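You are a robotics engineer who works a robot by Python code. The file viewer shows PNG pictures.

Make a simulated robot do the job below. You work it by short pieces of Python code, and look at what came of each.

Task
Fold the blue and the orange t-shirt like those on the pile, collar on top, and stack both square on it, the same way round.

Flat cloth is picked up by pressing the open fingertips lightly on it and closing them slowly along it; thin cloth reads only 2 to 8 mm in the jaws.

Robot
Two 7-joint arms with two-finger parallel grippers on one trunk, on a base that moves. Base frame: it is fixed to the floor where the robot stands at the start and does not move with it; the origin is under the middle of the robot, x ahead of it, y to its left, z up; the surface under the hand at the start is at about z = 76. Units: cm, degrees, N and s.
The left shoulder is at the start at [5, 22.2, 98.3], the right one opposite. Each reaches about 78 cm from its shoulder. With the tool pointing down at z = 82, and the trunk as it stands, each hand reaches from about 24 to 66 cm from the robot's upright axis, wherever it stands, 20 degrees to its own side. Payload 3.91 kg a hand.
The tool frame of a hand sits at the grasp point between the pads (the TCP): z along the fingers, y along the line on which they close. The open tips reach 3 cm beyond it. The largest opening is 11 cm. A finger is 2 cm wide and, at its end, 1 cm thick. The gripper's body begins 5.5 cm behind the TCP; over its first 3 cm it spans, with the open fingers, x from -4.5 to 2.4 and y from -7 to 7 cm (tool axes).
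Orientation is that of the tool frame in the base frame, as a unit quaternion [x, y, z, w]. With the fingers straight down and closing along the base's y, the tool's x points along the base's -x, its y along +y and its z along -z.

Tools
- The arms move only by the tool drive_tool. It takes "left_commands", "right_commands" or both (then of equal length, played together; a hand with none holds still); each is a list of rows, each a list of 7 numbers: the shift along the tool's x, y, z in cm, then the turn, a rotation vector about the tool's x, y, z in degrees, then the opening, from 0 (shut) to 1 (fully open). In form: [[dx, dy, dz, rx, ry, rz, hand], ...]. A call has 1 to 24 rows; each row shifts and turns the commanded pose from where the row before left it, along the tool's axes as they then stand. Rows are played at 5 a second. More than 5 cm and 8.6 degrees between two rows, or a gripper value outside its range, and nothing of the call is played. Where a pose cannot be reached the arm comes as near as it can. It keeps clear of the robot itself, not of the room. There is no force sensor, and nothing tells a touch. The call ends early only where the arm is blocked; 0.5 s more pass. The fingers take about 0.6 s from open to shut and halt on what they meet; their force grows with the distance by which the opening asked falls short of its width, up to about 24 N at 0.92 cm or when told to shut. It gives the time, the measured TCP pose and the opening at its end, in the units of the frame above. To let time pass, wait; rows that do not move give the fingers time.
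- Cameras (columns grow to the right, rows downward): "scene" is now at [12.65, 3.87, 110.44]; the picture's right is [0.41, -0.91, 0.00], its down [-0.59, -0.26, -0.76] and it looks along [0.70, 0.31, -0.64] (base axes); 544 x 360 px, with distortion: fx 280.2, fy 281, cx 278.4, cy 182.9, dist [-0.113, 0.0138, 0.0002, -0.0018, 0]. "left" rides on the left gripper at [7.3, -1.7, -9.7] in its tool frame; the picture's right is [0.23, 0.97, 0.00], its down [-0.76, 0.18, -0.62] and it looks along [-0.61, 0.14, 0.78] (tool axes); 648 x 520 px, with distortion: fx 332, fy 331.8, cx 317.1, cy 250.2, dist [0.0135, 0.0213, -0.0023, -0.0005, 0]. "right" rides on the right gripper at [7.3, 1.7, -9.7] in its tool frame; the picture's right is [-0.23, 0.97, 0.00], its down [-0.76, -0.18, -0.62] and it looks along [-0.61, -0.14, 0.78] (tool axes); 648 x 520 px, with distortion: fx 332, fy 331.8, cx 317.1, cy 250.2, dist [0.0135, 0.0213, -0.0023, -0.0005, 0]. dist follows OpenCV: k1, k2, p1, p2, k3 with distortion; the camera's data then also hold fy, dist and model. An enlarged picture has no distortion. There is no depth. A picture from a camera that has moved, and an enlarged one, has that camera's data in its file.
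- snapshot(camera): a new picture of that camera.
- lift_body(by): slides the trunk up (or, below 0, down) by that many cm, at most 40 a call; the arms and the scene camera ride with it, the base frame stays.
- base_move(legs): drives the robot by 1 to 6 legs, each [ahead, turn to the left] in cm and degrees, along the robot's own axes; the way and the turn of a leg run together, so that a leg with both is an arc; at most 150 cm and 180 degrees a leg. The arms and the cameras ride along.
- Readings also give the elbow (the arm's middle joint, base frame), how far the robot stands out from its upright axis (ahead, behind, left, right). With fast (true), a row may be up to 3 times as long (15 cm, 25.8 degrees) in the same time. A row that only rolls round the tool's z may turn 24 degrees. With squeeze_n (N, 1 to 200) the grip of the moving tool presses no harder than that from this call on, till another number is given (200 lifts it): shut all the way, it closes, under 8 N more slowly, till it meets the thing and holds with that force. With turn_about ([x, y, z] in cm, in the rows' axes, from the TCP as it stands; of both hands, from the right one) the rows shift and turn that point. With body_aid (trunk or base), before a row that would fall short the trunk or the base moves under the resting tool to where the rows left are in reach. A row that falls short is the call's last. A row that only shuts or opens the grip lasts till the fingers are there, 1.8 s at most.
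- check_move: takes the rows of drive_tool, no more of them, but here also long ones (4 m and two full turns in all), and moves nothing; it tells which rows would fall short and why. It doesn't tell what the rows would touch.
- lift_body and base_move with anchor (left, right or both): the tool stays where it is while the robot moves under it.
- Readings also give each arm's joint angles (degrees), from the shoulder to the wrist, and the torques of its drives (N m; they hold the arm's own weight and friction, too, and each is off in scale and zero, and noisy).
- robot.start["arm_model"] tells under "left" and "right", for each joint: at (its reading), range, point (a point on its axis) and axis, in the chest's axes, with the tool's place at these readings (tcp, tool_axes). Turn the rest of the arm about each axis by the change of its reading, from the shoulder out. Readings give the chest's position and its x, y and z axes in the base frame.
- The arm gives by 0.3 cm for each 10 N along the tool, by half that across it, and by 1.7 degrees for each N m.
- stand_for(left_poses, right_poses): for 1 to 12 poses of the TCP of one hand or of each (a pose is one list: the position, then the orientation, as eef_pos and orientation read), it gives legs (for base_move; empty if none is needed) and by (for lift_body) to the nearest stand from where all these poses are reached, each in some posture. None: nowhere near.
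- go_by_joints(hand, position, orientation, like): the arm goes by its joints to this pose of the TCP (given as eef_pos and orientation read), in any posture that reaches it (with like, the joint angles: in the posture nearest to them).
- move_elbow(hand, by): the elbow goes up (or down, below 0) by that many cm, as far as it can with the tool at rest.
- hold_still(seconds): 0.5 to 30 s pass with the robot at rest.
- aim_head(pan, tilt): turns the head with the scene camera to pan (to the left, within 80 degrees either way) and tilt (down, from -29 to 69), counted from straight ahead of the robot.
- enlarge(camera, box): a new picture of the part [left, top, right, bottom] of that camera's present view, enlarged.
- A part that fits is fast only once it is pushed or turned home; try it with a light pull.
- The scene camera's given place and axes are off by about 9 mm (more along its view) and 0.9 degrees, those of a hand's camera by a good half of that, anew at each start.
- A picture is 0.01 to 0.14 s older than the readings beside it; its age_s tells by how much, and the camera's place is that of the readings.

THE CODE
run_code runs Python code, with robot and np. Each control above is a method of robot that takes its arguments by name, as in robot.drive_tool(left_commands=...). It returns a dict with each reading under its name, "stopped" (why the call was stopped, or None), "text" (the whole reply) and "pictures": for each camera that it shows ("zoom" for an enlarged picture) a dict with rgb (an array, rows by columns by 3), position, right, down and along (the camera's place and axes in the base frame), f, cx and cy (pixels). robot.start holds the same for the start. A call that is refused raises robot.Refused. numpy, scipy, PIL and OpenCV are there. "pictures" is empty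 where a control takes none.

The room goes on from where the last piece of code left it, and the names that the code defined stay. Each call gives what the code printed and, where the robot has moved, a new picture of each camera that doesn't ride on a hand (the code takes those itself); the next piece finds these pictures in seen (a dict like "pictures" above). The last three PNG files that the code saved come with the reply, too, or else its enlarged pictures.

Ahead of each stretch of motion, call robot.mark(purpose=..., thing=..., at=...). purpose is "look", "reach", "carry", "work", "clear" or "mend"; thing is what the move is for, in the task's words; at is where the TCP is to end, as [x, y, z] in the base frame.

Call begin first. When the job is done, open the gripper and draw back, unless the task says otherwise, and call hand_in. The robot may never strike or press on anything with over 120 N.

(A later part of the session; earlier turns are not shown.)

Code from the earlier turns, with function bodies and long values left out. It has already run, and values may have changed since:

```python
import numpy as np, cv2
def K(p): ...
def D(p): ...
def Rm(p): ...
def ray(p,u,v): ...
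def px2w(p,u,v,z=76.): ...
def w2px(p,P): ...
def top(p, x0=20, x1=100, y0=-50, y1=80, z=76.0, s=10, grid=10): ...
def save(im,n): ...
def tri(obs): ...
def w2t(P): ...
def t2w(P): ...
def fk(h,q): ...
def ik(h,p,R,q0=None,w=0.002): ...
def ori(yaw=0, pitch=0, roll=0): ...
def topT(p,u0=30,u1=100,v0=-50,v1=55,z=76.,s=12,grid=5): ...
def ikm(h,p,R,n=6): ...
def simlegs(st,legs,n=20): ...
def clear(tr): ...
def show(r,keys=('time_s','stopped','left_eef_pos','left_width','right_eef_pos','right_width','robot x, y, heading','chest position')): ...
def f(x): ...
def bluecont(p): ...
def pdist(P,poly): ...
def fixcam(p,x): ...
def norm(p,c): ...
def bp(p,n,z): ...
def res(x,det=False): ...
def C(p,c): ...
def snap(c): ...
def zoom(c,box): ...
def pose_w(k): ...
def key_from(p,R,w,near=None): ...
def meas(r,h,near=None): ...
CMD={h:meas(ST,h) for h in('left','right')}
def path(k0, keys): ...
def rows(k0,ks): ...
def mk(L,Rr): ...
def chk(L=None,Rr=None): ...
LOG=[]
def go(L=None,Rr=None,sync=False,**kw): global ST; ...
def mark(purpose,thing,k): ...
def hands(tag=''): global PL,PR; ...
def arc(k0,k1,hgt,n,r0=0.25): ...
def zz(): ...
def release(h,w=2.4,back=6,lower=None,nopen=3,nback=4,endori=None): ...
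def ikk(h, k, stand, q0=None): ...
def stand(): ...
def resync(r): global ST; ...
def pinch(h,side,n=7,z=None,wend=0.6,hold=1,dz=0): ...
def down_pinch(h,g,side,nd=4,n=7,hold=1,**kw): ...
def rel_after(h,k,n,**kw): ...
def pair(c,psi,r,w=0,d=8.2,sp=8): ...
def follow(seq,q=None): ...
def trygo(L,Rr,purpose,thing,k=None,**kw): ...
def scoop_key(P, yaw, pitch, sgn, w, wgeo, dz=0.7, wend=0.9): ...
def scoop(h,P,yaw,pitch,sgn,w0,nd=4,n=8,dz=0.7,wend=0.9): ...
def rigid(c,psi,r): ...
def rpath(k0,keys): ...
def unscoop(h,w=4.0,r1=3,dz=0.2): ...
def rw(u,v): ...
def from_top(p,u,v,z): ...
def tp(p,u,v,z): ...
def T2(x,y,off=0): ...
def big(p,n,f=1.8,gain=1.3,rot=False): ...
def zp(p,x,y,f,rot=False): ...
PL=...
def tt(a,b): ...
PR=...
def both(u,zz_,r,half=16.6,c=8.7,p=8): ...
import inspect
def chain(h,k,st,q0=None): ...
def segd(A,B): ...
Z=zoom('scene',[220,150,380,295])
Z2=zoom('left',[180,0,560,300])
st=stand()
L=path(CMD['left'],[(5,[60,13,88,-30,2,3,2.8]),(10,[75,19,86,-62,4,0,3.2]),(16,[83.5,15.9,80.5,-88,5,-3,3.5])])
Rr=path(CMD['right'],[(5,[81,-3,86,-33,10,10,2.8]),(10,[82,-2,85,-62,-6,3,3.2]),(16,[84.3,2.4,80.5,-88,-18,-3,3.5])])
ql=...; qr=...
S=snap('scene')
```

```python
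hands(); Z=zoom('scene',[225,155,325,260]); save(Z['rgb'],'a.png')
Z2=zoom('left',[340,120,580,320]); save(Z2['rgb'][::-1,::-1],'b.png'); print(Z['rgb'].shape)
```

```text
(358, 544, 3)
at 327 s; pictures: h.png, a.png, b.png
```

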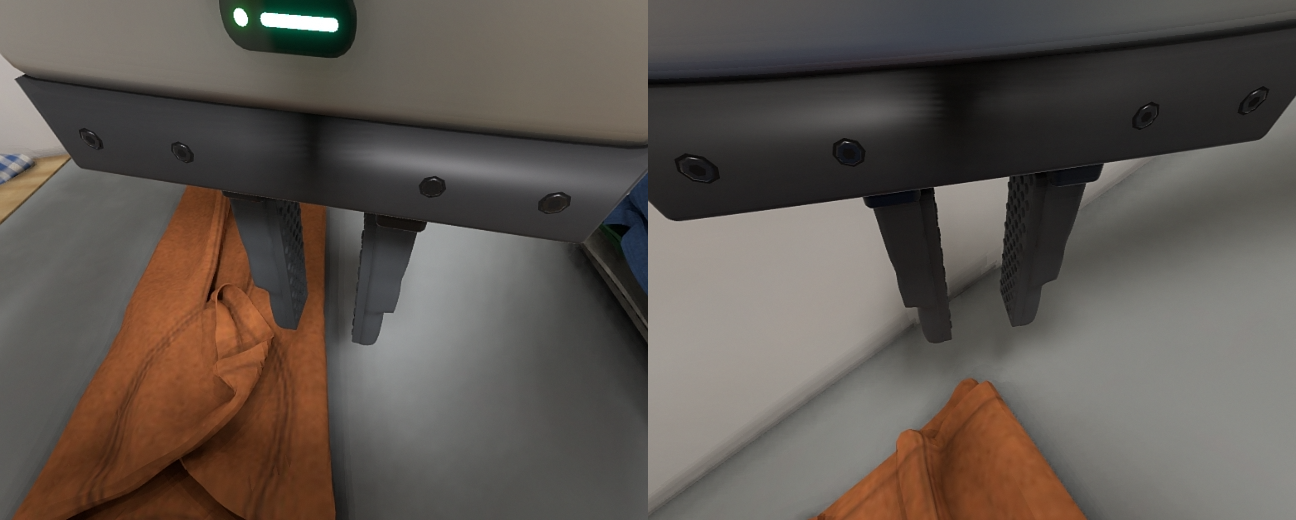

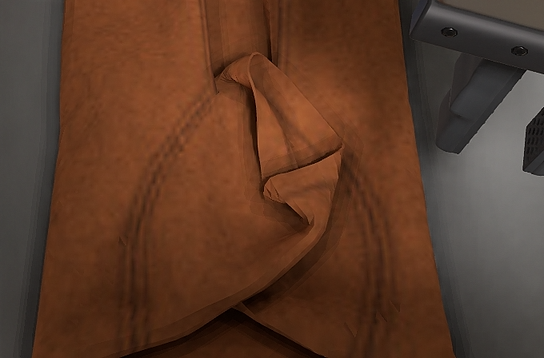

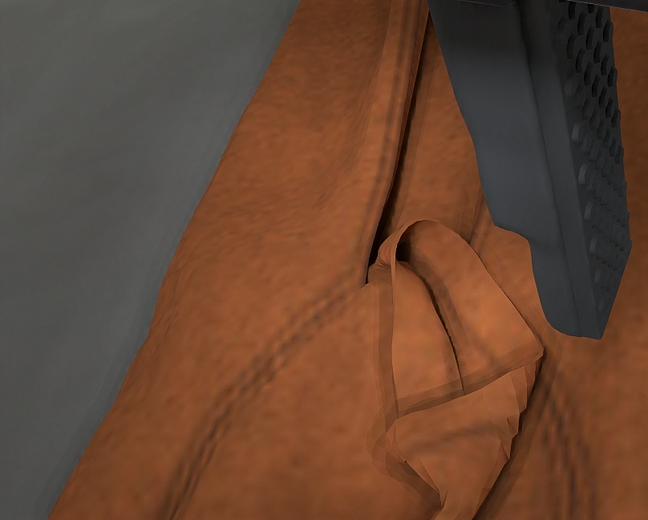

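```python
for a,b in [((257,53),(420,220)),((342,145),(542,350)),((216,77),(368,283)),((263,180),(398,417))]:
    X,e=tri([zp(Z,*a,1),zp(Z2,*b,1,True)]); print(w2t(X).round(1),e)
```

```text
[60.1  6.5 79.3] [0.09, 0.09]
[55.9  2.5 78. ] [0.23, 0.23]
[59.3  8.6 77.9] [0.19, 0.19]
[54.2  6.2 78.1] [0.23, 0.23]
at 327 s; pictures: none, as the robot has not moved
```

```python
if trygo(L,Rr,'reach','orange t-shirt, hem corners',k=[83,15.8,76.4,-88,5,-3,3.5]):
    hands(); save(np.hstack([topT(PL,72,92,4,24,76.7,25,2),topT(PR,72,92,-6,14,76.7,25,2)]),'a.png'); zz()
```

```text
left cmd [ 83.5  15.9  80.5 -88.    5.   -3.    3.5] is [ 83.45  15.95  80.58 -88.03   4.79  -2.73   3.51] tq [15.27  0.52  4.68  0.7   0.    0.1   0.1 ]
right cmd [ 84.3   2.4  80.5 -88.  -18.   -3.    3.5] is [ 84.26   2.42  80.63 -88.04 -17.94  -3.08   3.41] tq [15.98  0.11  2.47 -0.84  0.22 -0.25  0.04]
t 330.8 stopped None chest z 106.2
at 331 s; pictures: scene, h.png, a.png, z.png
```

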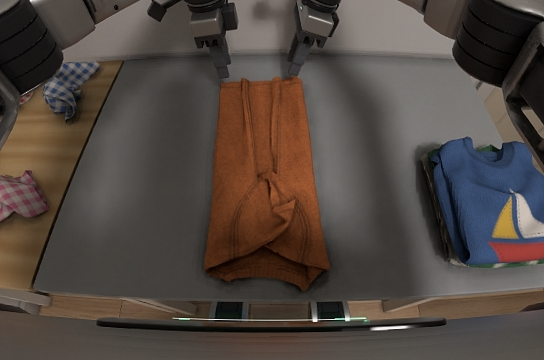

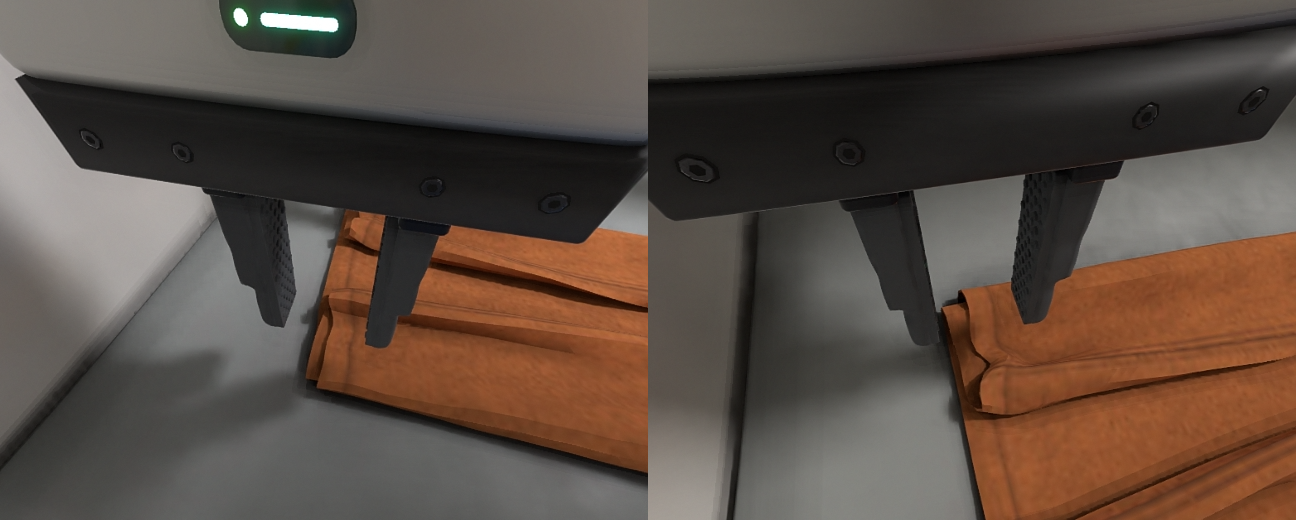

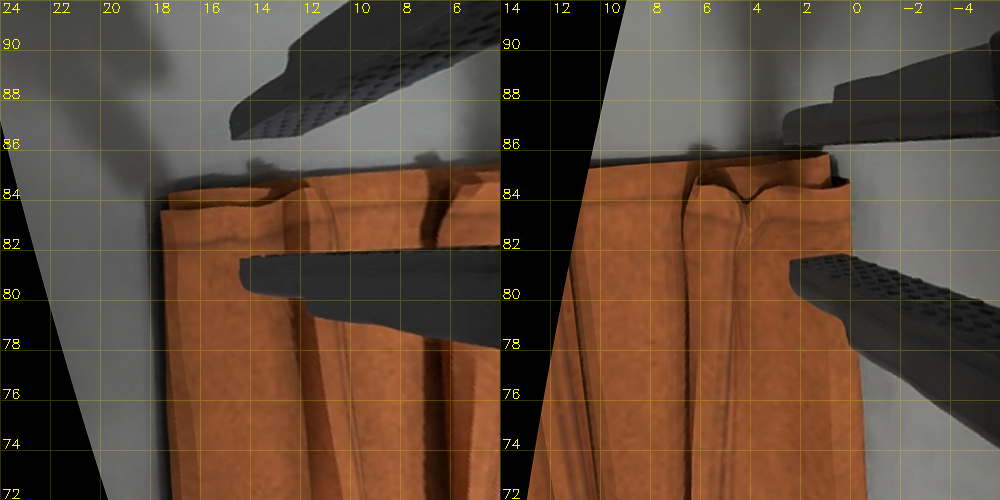

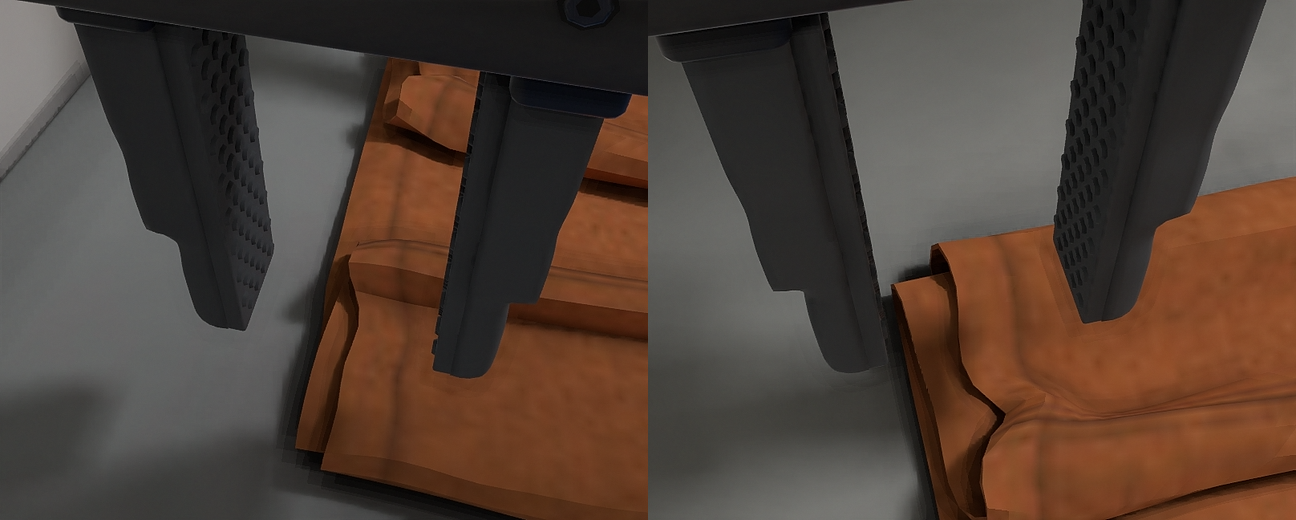

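```python
L=down_pinch('left',[82.9,15.7,76.25,-87,5,-3,3.8],-1)
Rr=down_pinch('right',[84.1,2.5,76.5,-87,-18,-3,3.8],-1)
if trygo(L,Rr,'reach','orange t-shirt, hem corners'):
    hands(); zz()
```

```text
left cmd [ 81.3   15.62  76.25 -87.     5.    -3.     0.  ] is [ 81.39  15.68  76.35 -87.29   4.79  -2.6    0.71] tq [13.42  0.27  4.4   0.38 -0.05 -0.16  0.09]
right cmd [ 82.5    2.42  76.5  -87.   -18.    -3.     0.  ] is [ 82.44   2.35  76.73 -87.02 -18.17  -3.23   0.77] tq [14.05 -0.55  2.54 -0.53  0.21  0.02 -0.03]
t 338.8 stopped None chest z 106.2
at 339 s; pictures: scene, h.png, z.png
```

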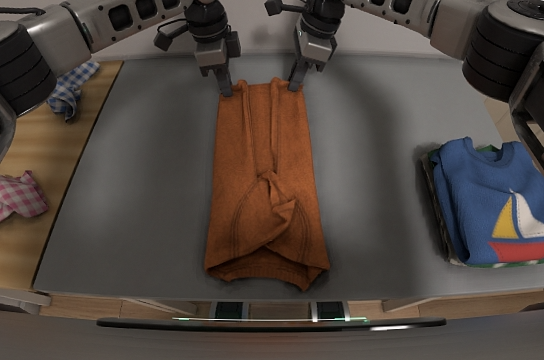

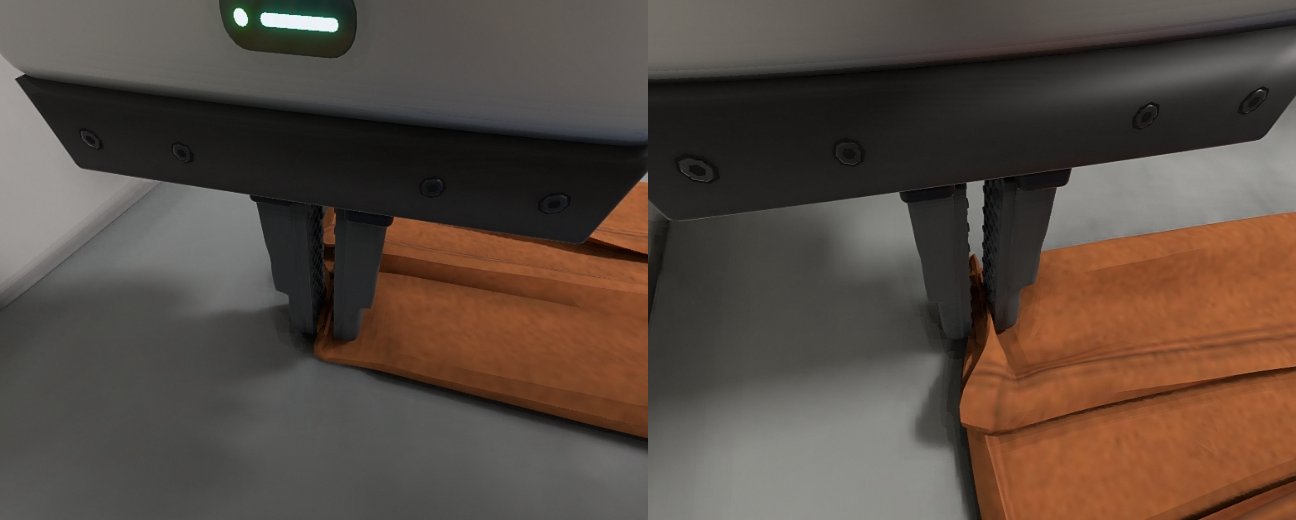

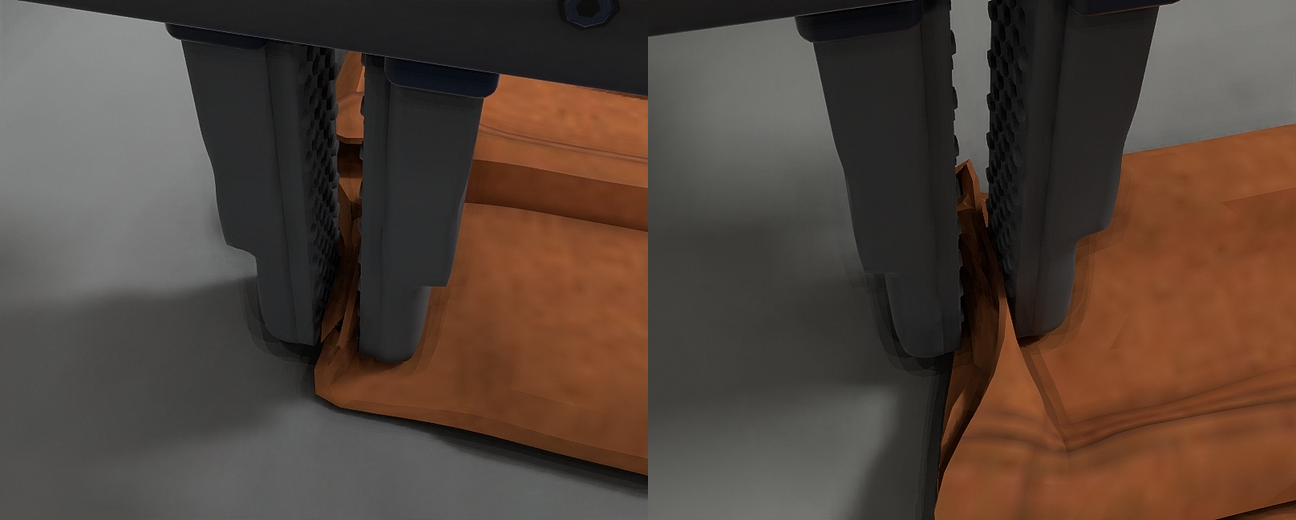

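```python
L=path(CMD['left'],[(3,[79.6,15.55,80.8,-87,5,-2,0]),(7,[75.3,15.25,86.3,-88,5,1,0]),(11,[70.3,14.7,89.5,-89,5,5,0])])
Rr=path(CMD['right'],[(3,[80.7,2.35,81.0,-87,-17,-2,0]),(7,[76.2,2.05,86.5,-88,-14,1,0]),(11,[70.8,1.5,89.6,-89,-11,5,0])])
if trygo(L,Rr,'work','orange t-shirt, fold in half',k=[46.9,13.7,78.6,-90,5,33,0]):
    hands(); Z=zoom('scene',[170,0,370,300]); save(Z['rgb'],'a.png')
```

```text
left cmd [ 70.3  14.7  89.5 -89.    5.    5.    0. ] is [ 70.19  14.7   89.53 -89.08   4.91   5.04   0.47] tq [11.9   0.53  6.77 -0.65 -0.21  0.24  0.02]
right cmd [ 70.8   1.5  89.6 -89.  -11.    5.    0. ] is [ 70.74   1.41  89.75 -88.92 -11.06   4.96   0.61] tq [12.28  0.    5.74 -1.57  0.13 -0.2  -0.02]
t 341.5 stopped None chest z 106.28
at 342 s; pictures: scene, h.png, a.png
```

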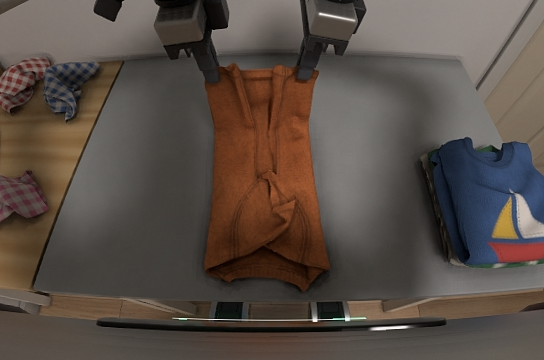

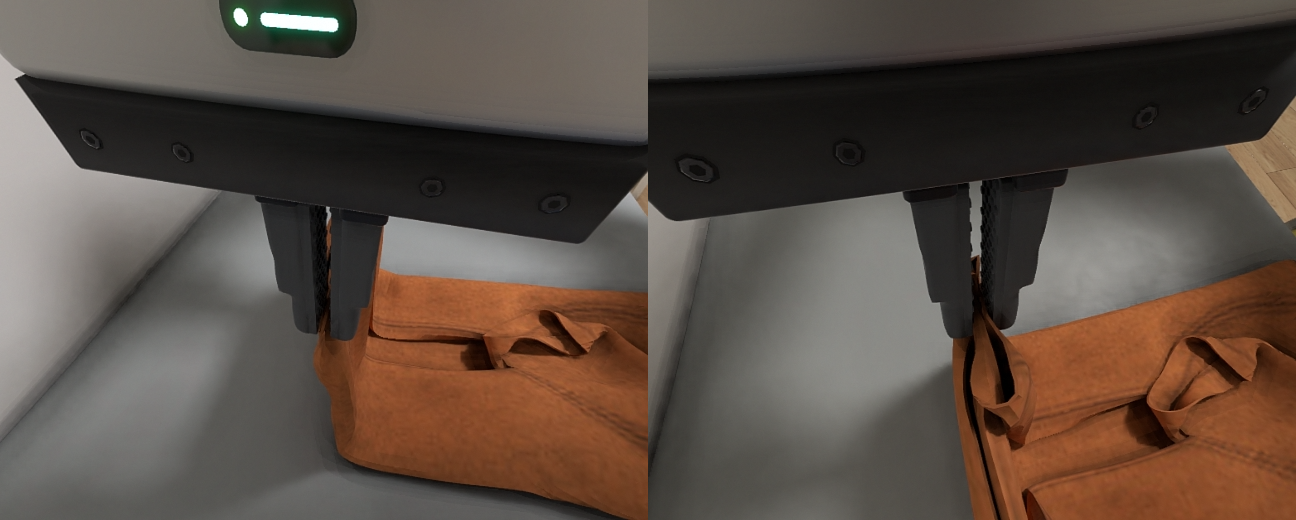

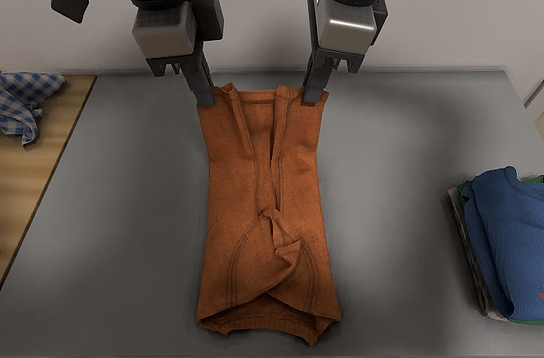

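```python
eL=[46.9,13.7,78.6,-90,5,32,0]; eR=[46.9,0.5,78.7,-90,-9,32,0]
for st in [(11,5.1,0,106.3),(10.5,5.1,0,106.3)]:
    print(ikk('left',eL,st),ikk('right',eR,st))
mark('work','orange t-shirt, fold in half',eL)
resync(robot.base_move(legs=[[-14.3,0]]))
def mid(h,e,f,z,ro): k=CMD[h]+(np.array(e)-CMD[h])*f; k[2]=z; k[5]=ro; return k
L=path(CMD['left'],[(4,mid('left',eL,0.55,85.3,18)),(7,mid('left',eL,0.88,81.0,27.5)),(9,eL)])
Rr=path(CMD['right'],[(4,mid('right',eR,0.55,85.4,18)),(7,mid('right',eR,0.88,81.1,27.5)),(9,eR)])
print(np.array(L).round(1))
if trygo(L,Rr,'work','orange t-shirt, fold in half'):
    hands(); S=snap('scene'); save(topT(S,35,75,-10,25,77.2,20),'t.png'); save(np.hstack([topT(PL,38,68,2,22,77.2,22,2),topT(PR,38,68,-8,12,77.2,22,2)]),'a.png')
```

```text
(array([ 72.86,  38.11, -97.72, 138.85,  35.04, -90.02,  11.01]), np.float64(0.0017489148316228084)) (array([  83.94,   29.94, -107.5 ,  135.87, -142.05,   82.41,   21.15]), np.float64(0.0020886365039581804))
(array([ 73.07,  38.27, -97.45, 137.99,  35.44, -89.27,  10.29]), np.float64(0.0017226950685014376)) (array([  84.14,   30.18, -107.34,  135.04, -141.69,   81.61,   20.37]), np.float64(0.0020660973385675484))
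None t 343.1 stand [ 10.63   5.28   0.05 106.26] {'left': array([ 56.01,  14.69,  89.52, -88.97,   5.09,   5.18,   0.  ]), 'right': array([ 56.47,   1.43,  89.65, -88.93, -11.23,   4.98,   0.  ])}
[[ 55.1  14.6  88.8 -89.1   5.1   7.5   0. ]
 [ 53.7  14.4  87.8 -89.2   5.1  10.8   0. ]
 [ 52.3  14.3  86.6 -89.4   5.1  14.5   0. ]
 [ 51.   14.1  85.3 -89.5   5.   18.    0. ]
 [ 49.9  14.   83.9 -89.7   5.   21.3   0. ]
 [ 48.8  13.9  82.4 -89.8   5.   24.6   0. ]
 [ 48.   13.8  81.  -89.9   5.   27.5   0. ]
 [ 47.3  13.7  79.6 -90.    5.   30.2   0. ]
 [ 46.9  13.7  78.6 -90.    5.   32.    0. ]]
left cmd [ 46.9  13.7  78.6 -90.    5.   32.    0. ] is [ 47.    13.84  78.64 -90.33   4.81  32.1    0.44] tq [ 9.11  0.42  5.2   1.75 -0.48  0.    0.03]
right cmd [ 46.9   0.5  78.7 -90.   -9.   32.    0. ] is [ 46.98   0.41  78.82 -90.05  -9.1   31.64   0.61] tq [10.13  0.3   4.07  0.39 -0.34  0.01 -0.01]
t 346.0 stopped None chest z 106.36
at 346 s; pictures: scene, h.png, t.png, a.png
```

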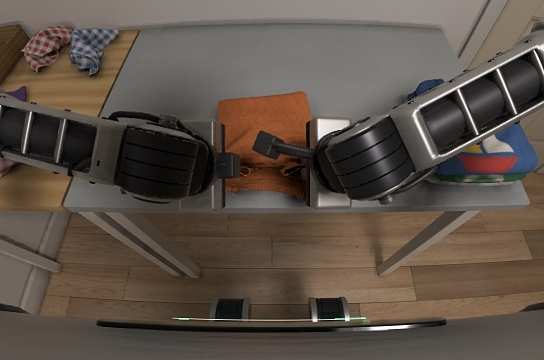

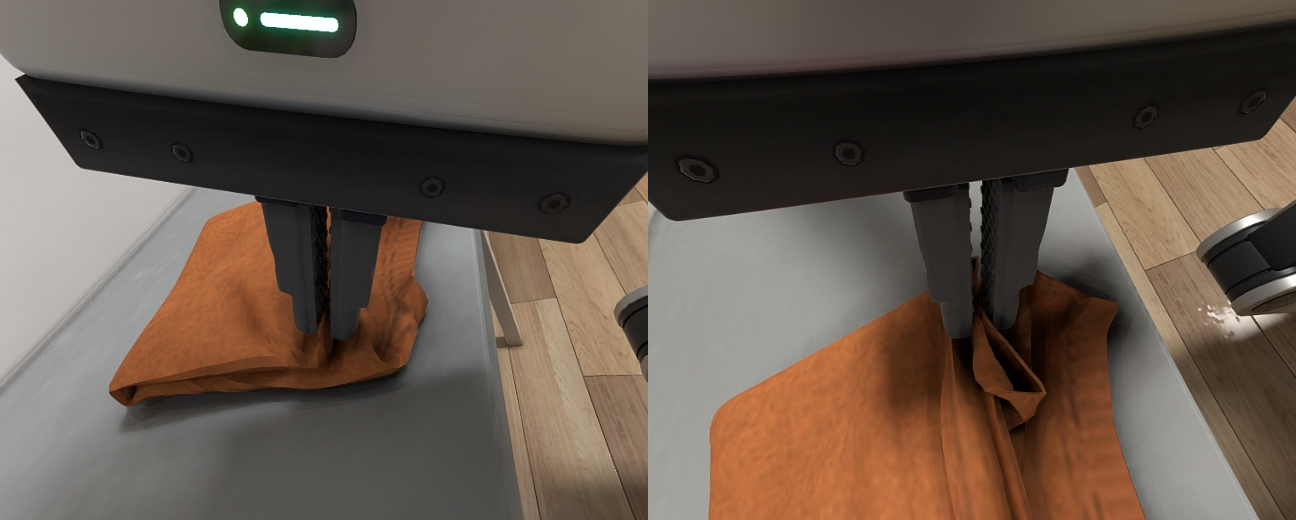

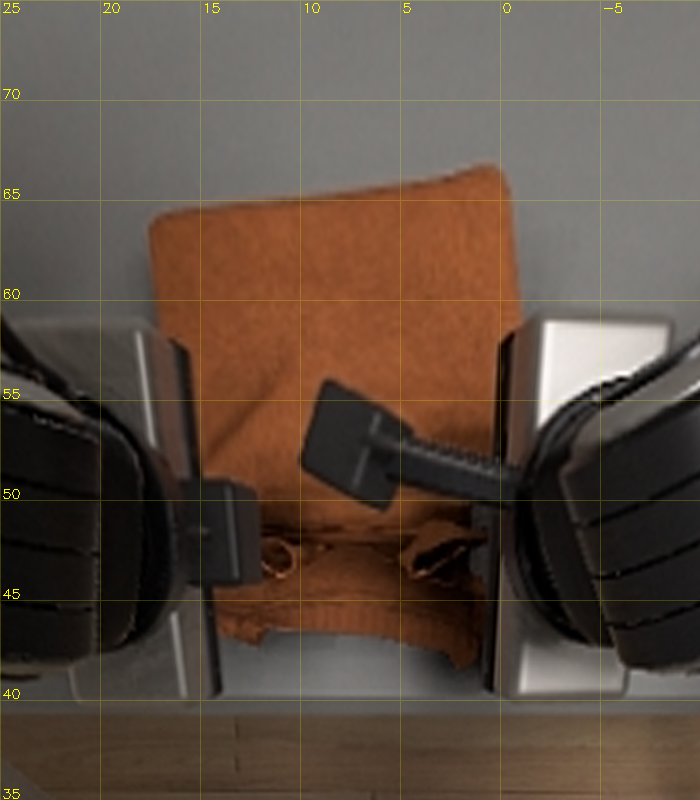

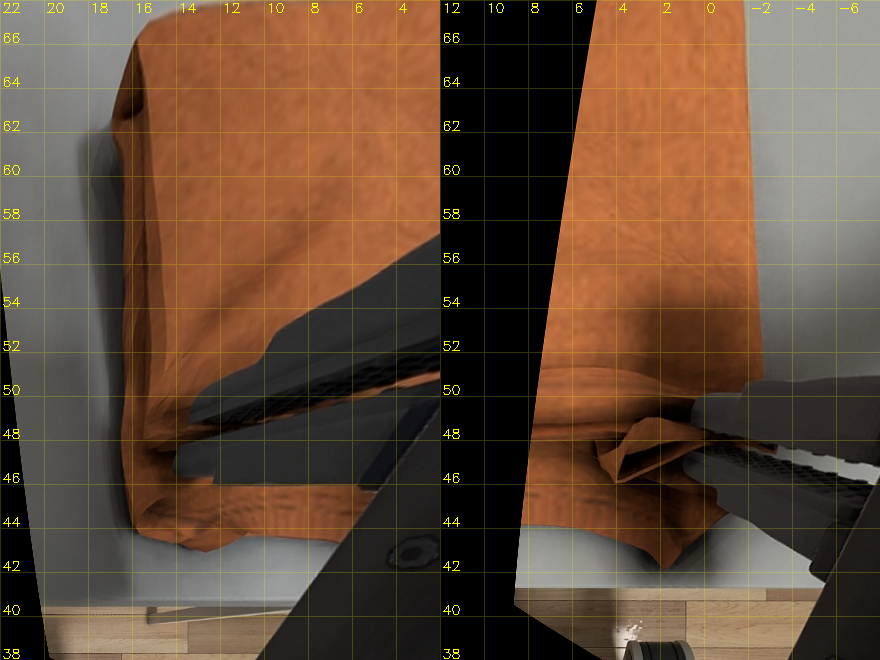

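```python
def rel_to(h,k,n,fin):
    k=np.array(k,float); keep=CMD[h]; CMD[h]=k; r=release(h,back=3.6,nback=3,endori=[-90,k[4],24]); CMD[h]=keep
    r[1][1][6]=3.0
    return path(keep,[(n,k)])+path(k,r+[(10,np.array(fin,float))])
L=rel_to('left',[46.5,13.7,78.6,-90,5,34,0],2,[45.3,14.0,82.0,-89,8,7,4.6])
Rr=rel_to('right',[45.8,0.45,78.7,-90,-9,34,0],2,[45.3,0.2,82.0,-89,-10,7,4.6])
print(np.array(L).round(1))
if trygo(L,Rr,'clear','orange t-shirt, hem'):
    hands(); S=snap('scene'); save(topT(S,35,75,-10,25,77.2,20),'t.png'); save(np.hstack([topT(PL,38,58,2,22,76.8,25,2),topT(PR,38,58,-8,12,76.8,25,2)]),'a.png')
```

```text
[[ 46.7  13.7  78.6 -90.    5.   33.1   0. ]
 [ 46.5  13.7  78.6 -90.    5.   34.    0. ]
 [ 46.7  13.7  78.7 -90.    5.   34.    0.7]
 [ 47.   13.7  78.8 -90.    5.   34.    1.7]
 [ 47.2  13.7  79.  -90.    5.   34.    2.4]
 [ 46.6  13.8  79.9 -90.    5.   32.2   2.6]
 [ 45.7  13.9  81.3 -90.    5.   28.2   2.8]
 [ 45.2  14.   82.  -90.    5.   24.    3. ]
 [ 45.2  14.   82.  -89.9   5.4  19.5   3.4]
 [ 45.2  14.   82.  -89.5   6.4  14.3   3.9]
 [ 45.3  14.   82.  -89.2   7.4   9.7   4.3]
 [ 45.3  14.   82.  -89.    8.    7.    4.6]]
left cmd [ 45.3  14.   82.  -89.    8.    7.    4.6] is [ 45.34  13.99  82.1  -89.02   8.1    6.97   4.61] tq [ 9.23  0.69  6.12  0.14 -0.11  0.27  0.03]
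right cmd [ 45.3   0.2  82.  -89.  -10.    7.    4.6] is [ 45.26   0.18  82.02 -89.04 -10.19   6.75   4.63] tq [10.1  -0.42  4.82 -0.32 -0.16 -0.21  0.04]
t 349.1 stopped None chest z 106.47
at 349 s; pictures: scene, h.png, t.png, a.png
```

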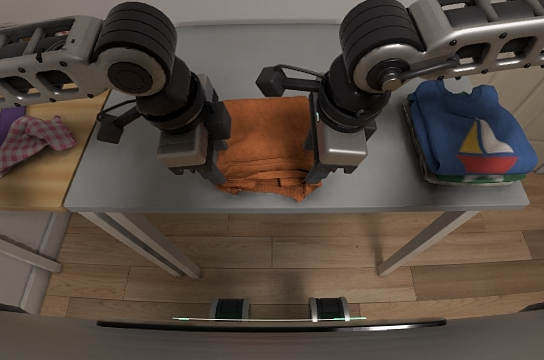

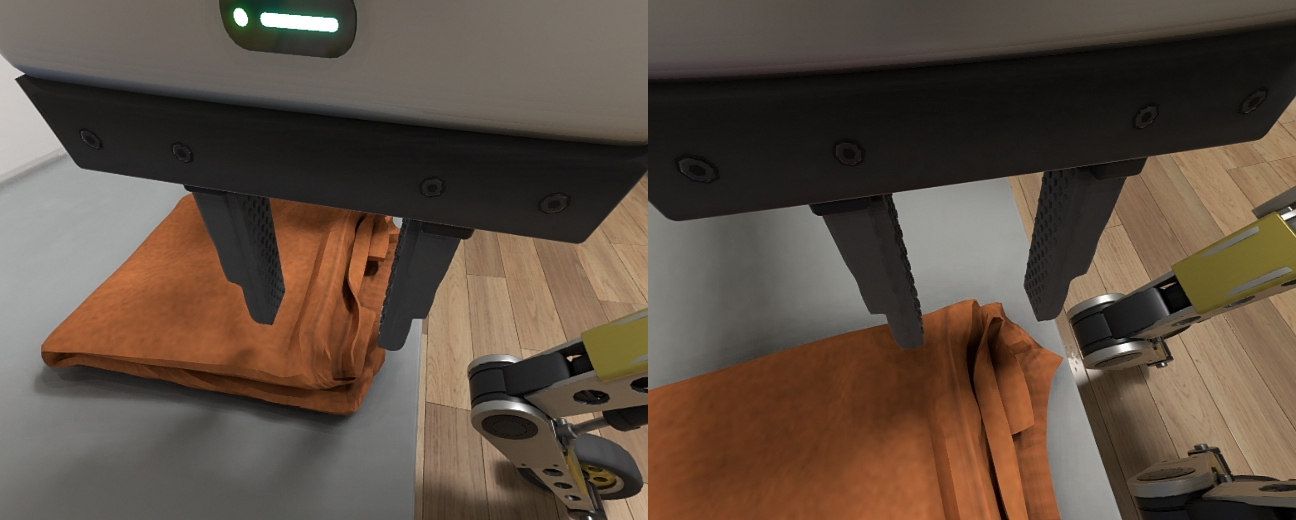

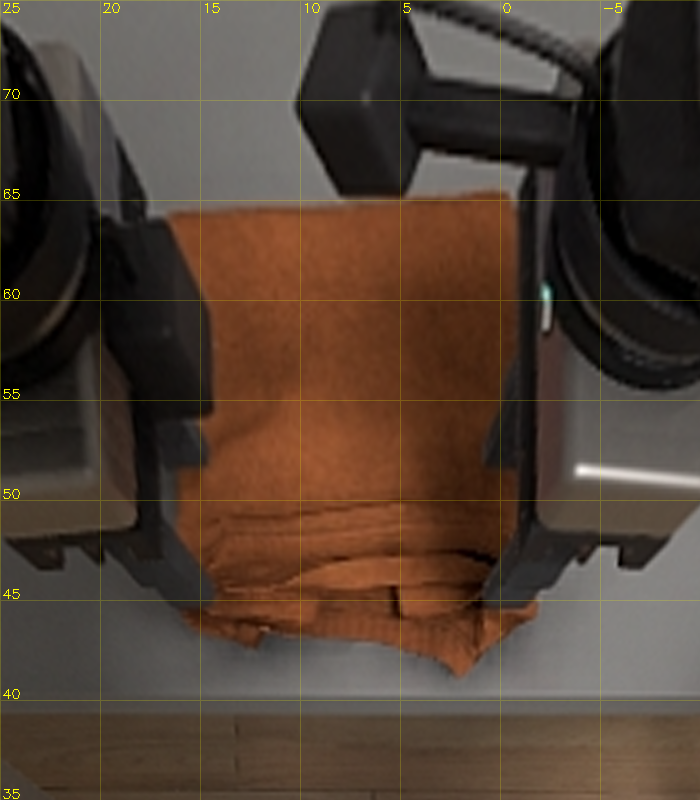

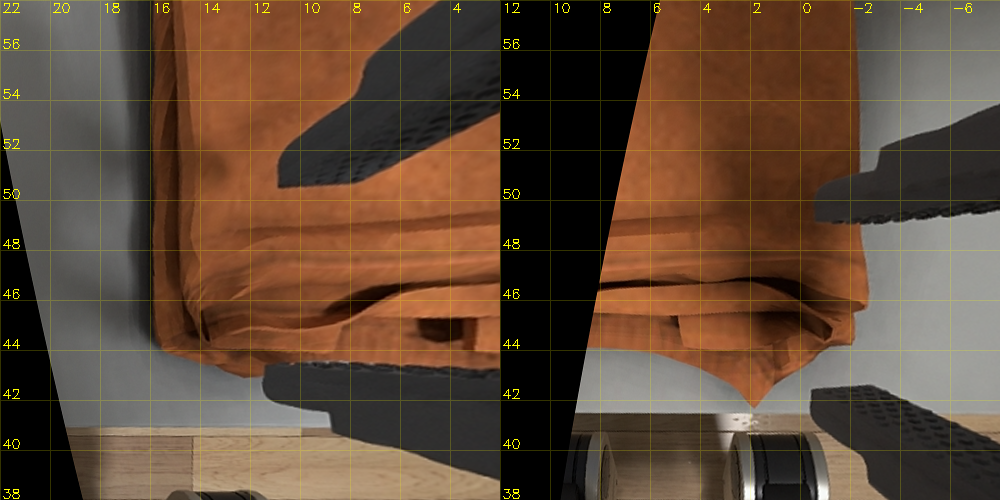

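```python
Za=zoom('left',[220,80,400,320]); Zb=zoom('right',[200,20,400,240]); Zc=zoom('scene',[205,140,335,215])
save(np.hstack([Za['rgb'][::-1,::-1],Zb['rgb'][::-1,::-1]]),'z.png'); save(cv2.resize(Zc['rgb'],None,fx=1.6,fy=1.6,interpolation=cv2.INTER_CUBIC),'a.png')
```

```text
at 349 s; pictures: z.png, a.png
```

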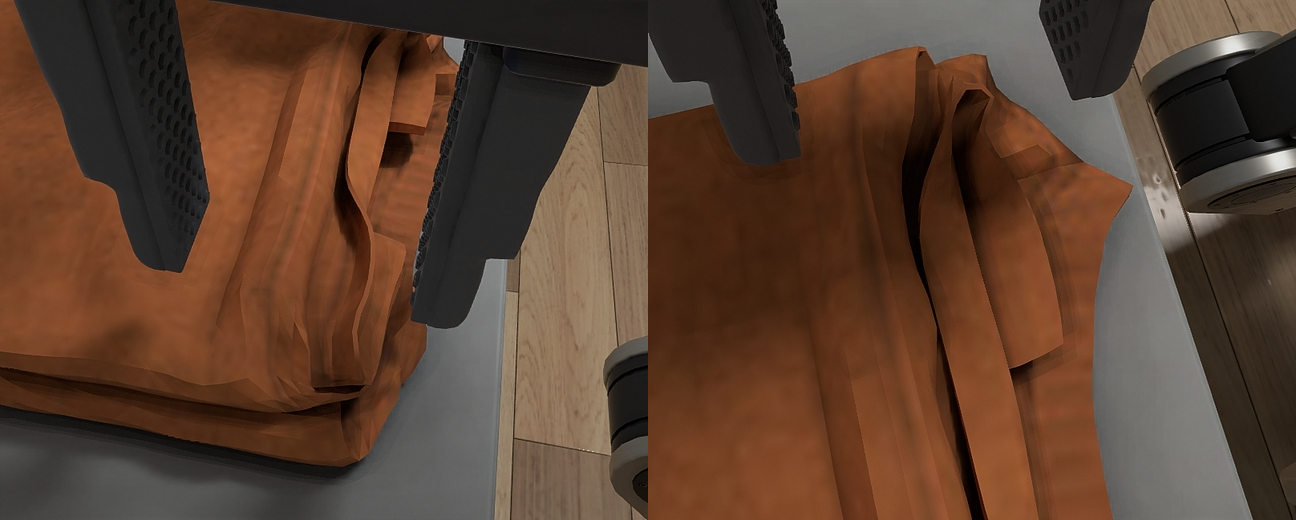

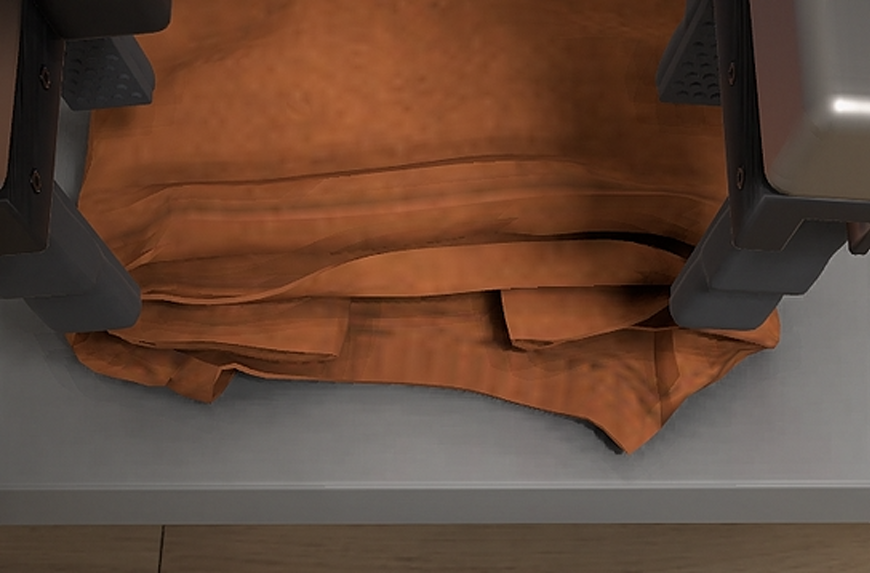

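```python
L=scoop('left',[48.2,13.8,76.85],-89,8,+1,5.1); Rr=scoop('right',[48.3,-0.1,76.88],-89,-10,+1,5.3)
print(np.array(L).round(2))
if trygo(L,Rr,'reach','folded orange t-shirt'):
    hands(); zz()
```

```text
[[ 45.38  13.95  80.84 -89.     8.     6.94   4.71]
 [ 45.49  13.87  79.14 -89.     8.     6.84   4.86]
 [ 45.6   13.8   77.51 -89.     8.     6.75   5.01]
 [ 45.67  13.76  76.55 -89.     8.     6.7    5.1 ]
 [ 45.67  13.76  76.55 -89.     8.     6.7    5.1 ]
 [ 46.12  13.76  76.56 -89.     8.     7.88   4.46]
 [ 46.44  13.77  76.57 -89.     8.     9.01   3.82]
 [ 46.76  13.77  76.58 -89.     8.    10.52   3.19]
 [ 47.08  13.78  76.6  -89.     8.    12.66   2.55]
 [ 47.4   13.79  76.62 -89.     8.    15.88   1.91]
 [ 47.73  13.79  76.66 -89.     8.    21.38   1.27]
 [ 47.79  13.79  76.68 -89.     8.    22.89   0.64]
 [ 47.79  13.79  76.68 -89.     8.    22.89   0.  ]
 [ 47.79  13.79  76.68 -89.     8.    22.89   0.  ]]
left cmd [ 47.79  13.79  76.67 -89.     8.    22.89   0.  ] is [ 47.89  13.83  76.78 -89.16   8.13  23.14   0.9 ] tq [ 8.27  0.47  4.5   1.6  -0.18  0.12  0.06]
right cmd [ 47.89  -0.11  76.7  -89.   -10.    22.89   0.  ] is [ 47.88  -0.14  76.85 -88.76  -9.94  22.9    0.88] tq [ 9.43 -0.09  3.64 -0.22 -0.28  0.04  0.01]
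t 357.1 stopped None chest z 106.16
at 357 s; pictures: scene, h.png, z.png
```

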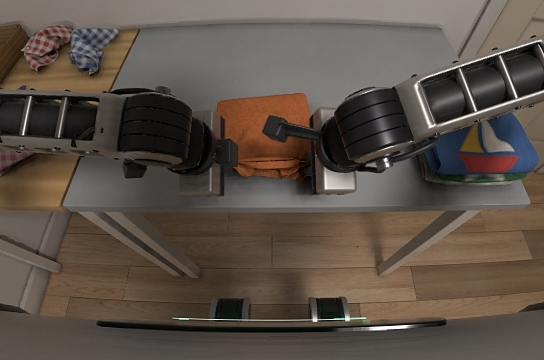

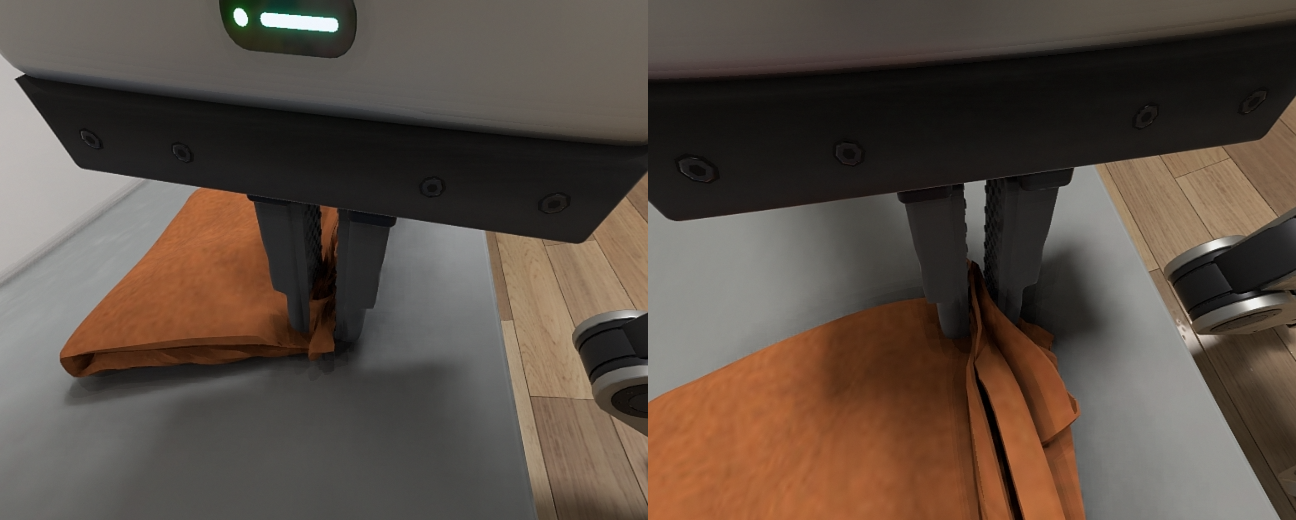

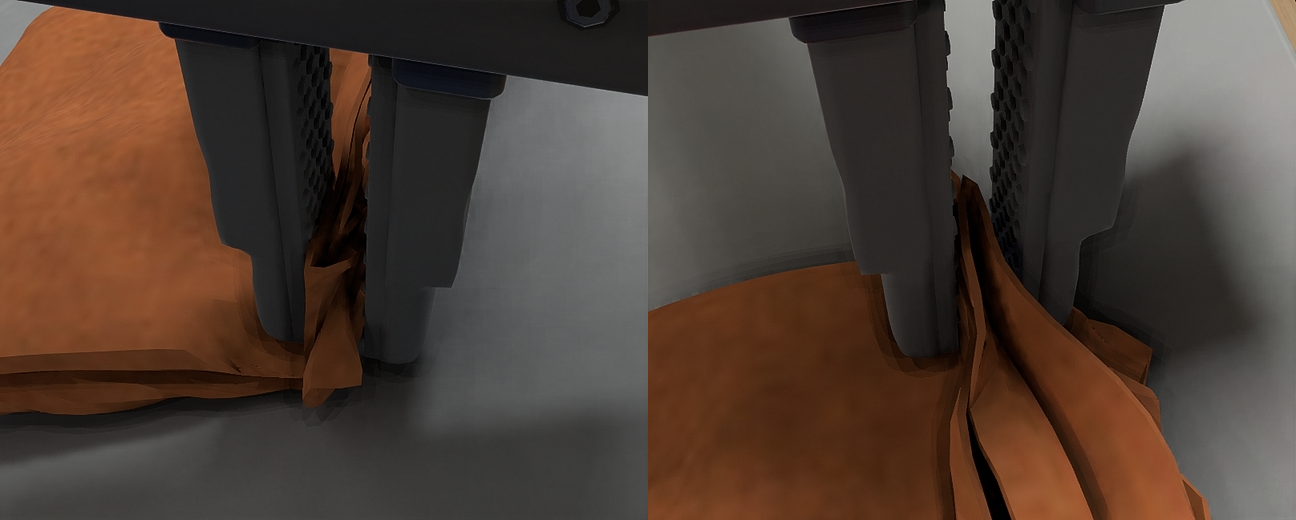

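```python
G0={h:CMD[h].copy() for h in CMD}; c0=(G0['left'][:3]+G0['right'][:3])/2; print(c0)
pL,pR,PK=rpath([*c0,0,22.9],[(5,[49.0,c0[1],84,0,12])])
if trygo(pL,pR,'carry','folded orange t-shirt',k=[60.3,-22.6,84,-90,8,-14,0]):
    hands(); Zc=zoom('scene',[195,70,345,215]); save(cv2.resize(Zc['rgb'],None,fx=1.6,fy=1.6,interpolation=cv2.INTER_CUBIC),'a.png'); zz()
```

```text
[47.84  6.84 76.69]
left cmd [ 48.95  13.79  83.98 -89.     8.    12.     0.  ] is [ 48.92  13.8   84.   -89.24   7.86  11.76   0.79] tq [10.3  -0.25  6.32  0.56 -0.3   0.12  0.09]
right cmd [ 49.05  -0.11  84.02 -89.   -10.    12.     0.  ] is [ 49.03  -0.08  84.06 -88.94  -9.59  12.27   0.87] tq [10.96 -0.7   5.06 -1.07 -0.21 -0.15  0.03]
t 358.5 stopped None chest z 106.26
at 359 s; pictures: scene, h.png, a.png, z.png
```

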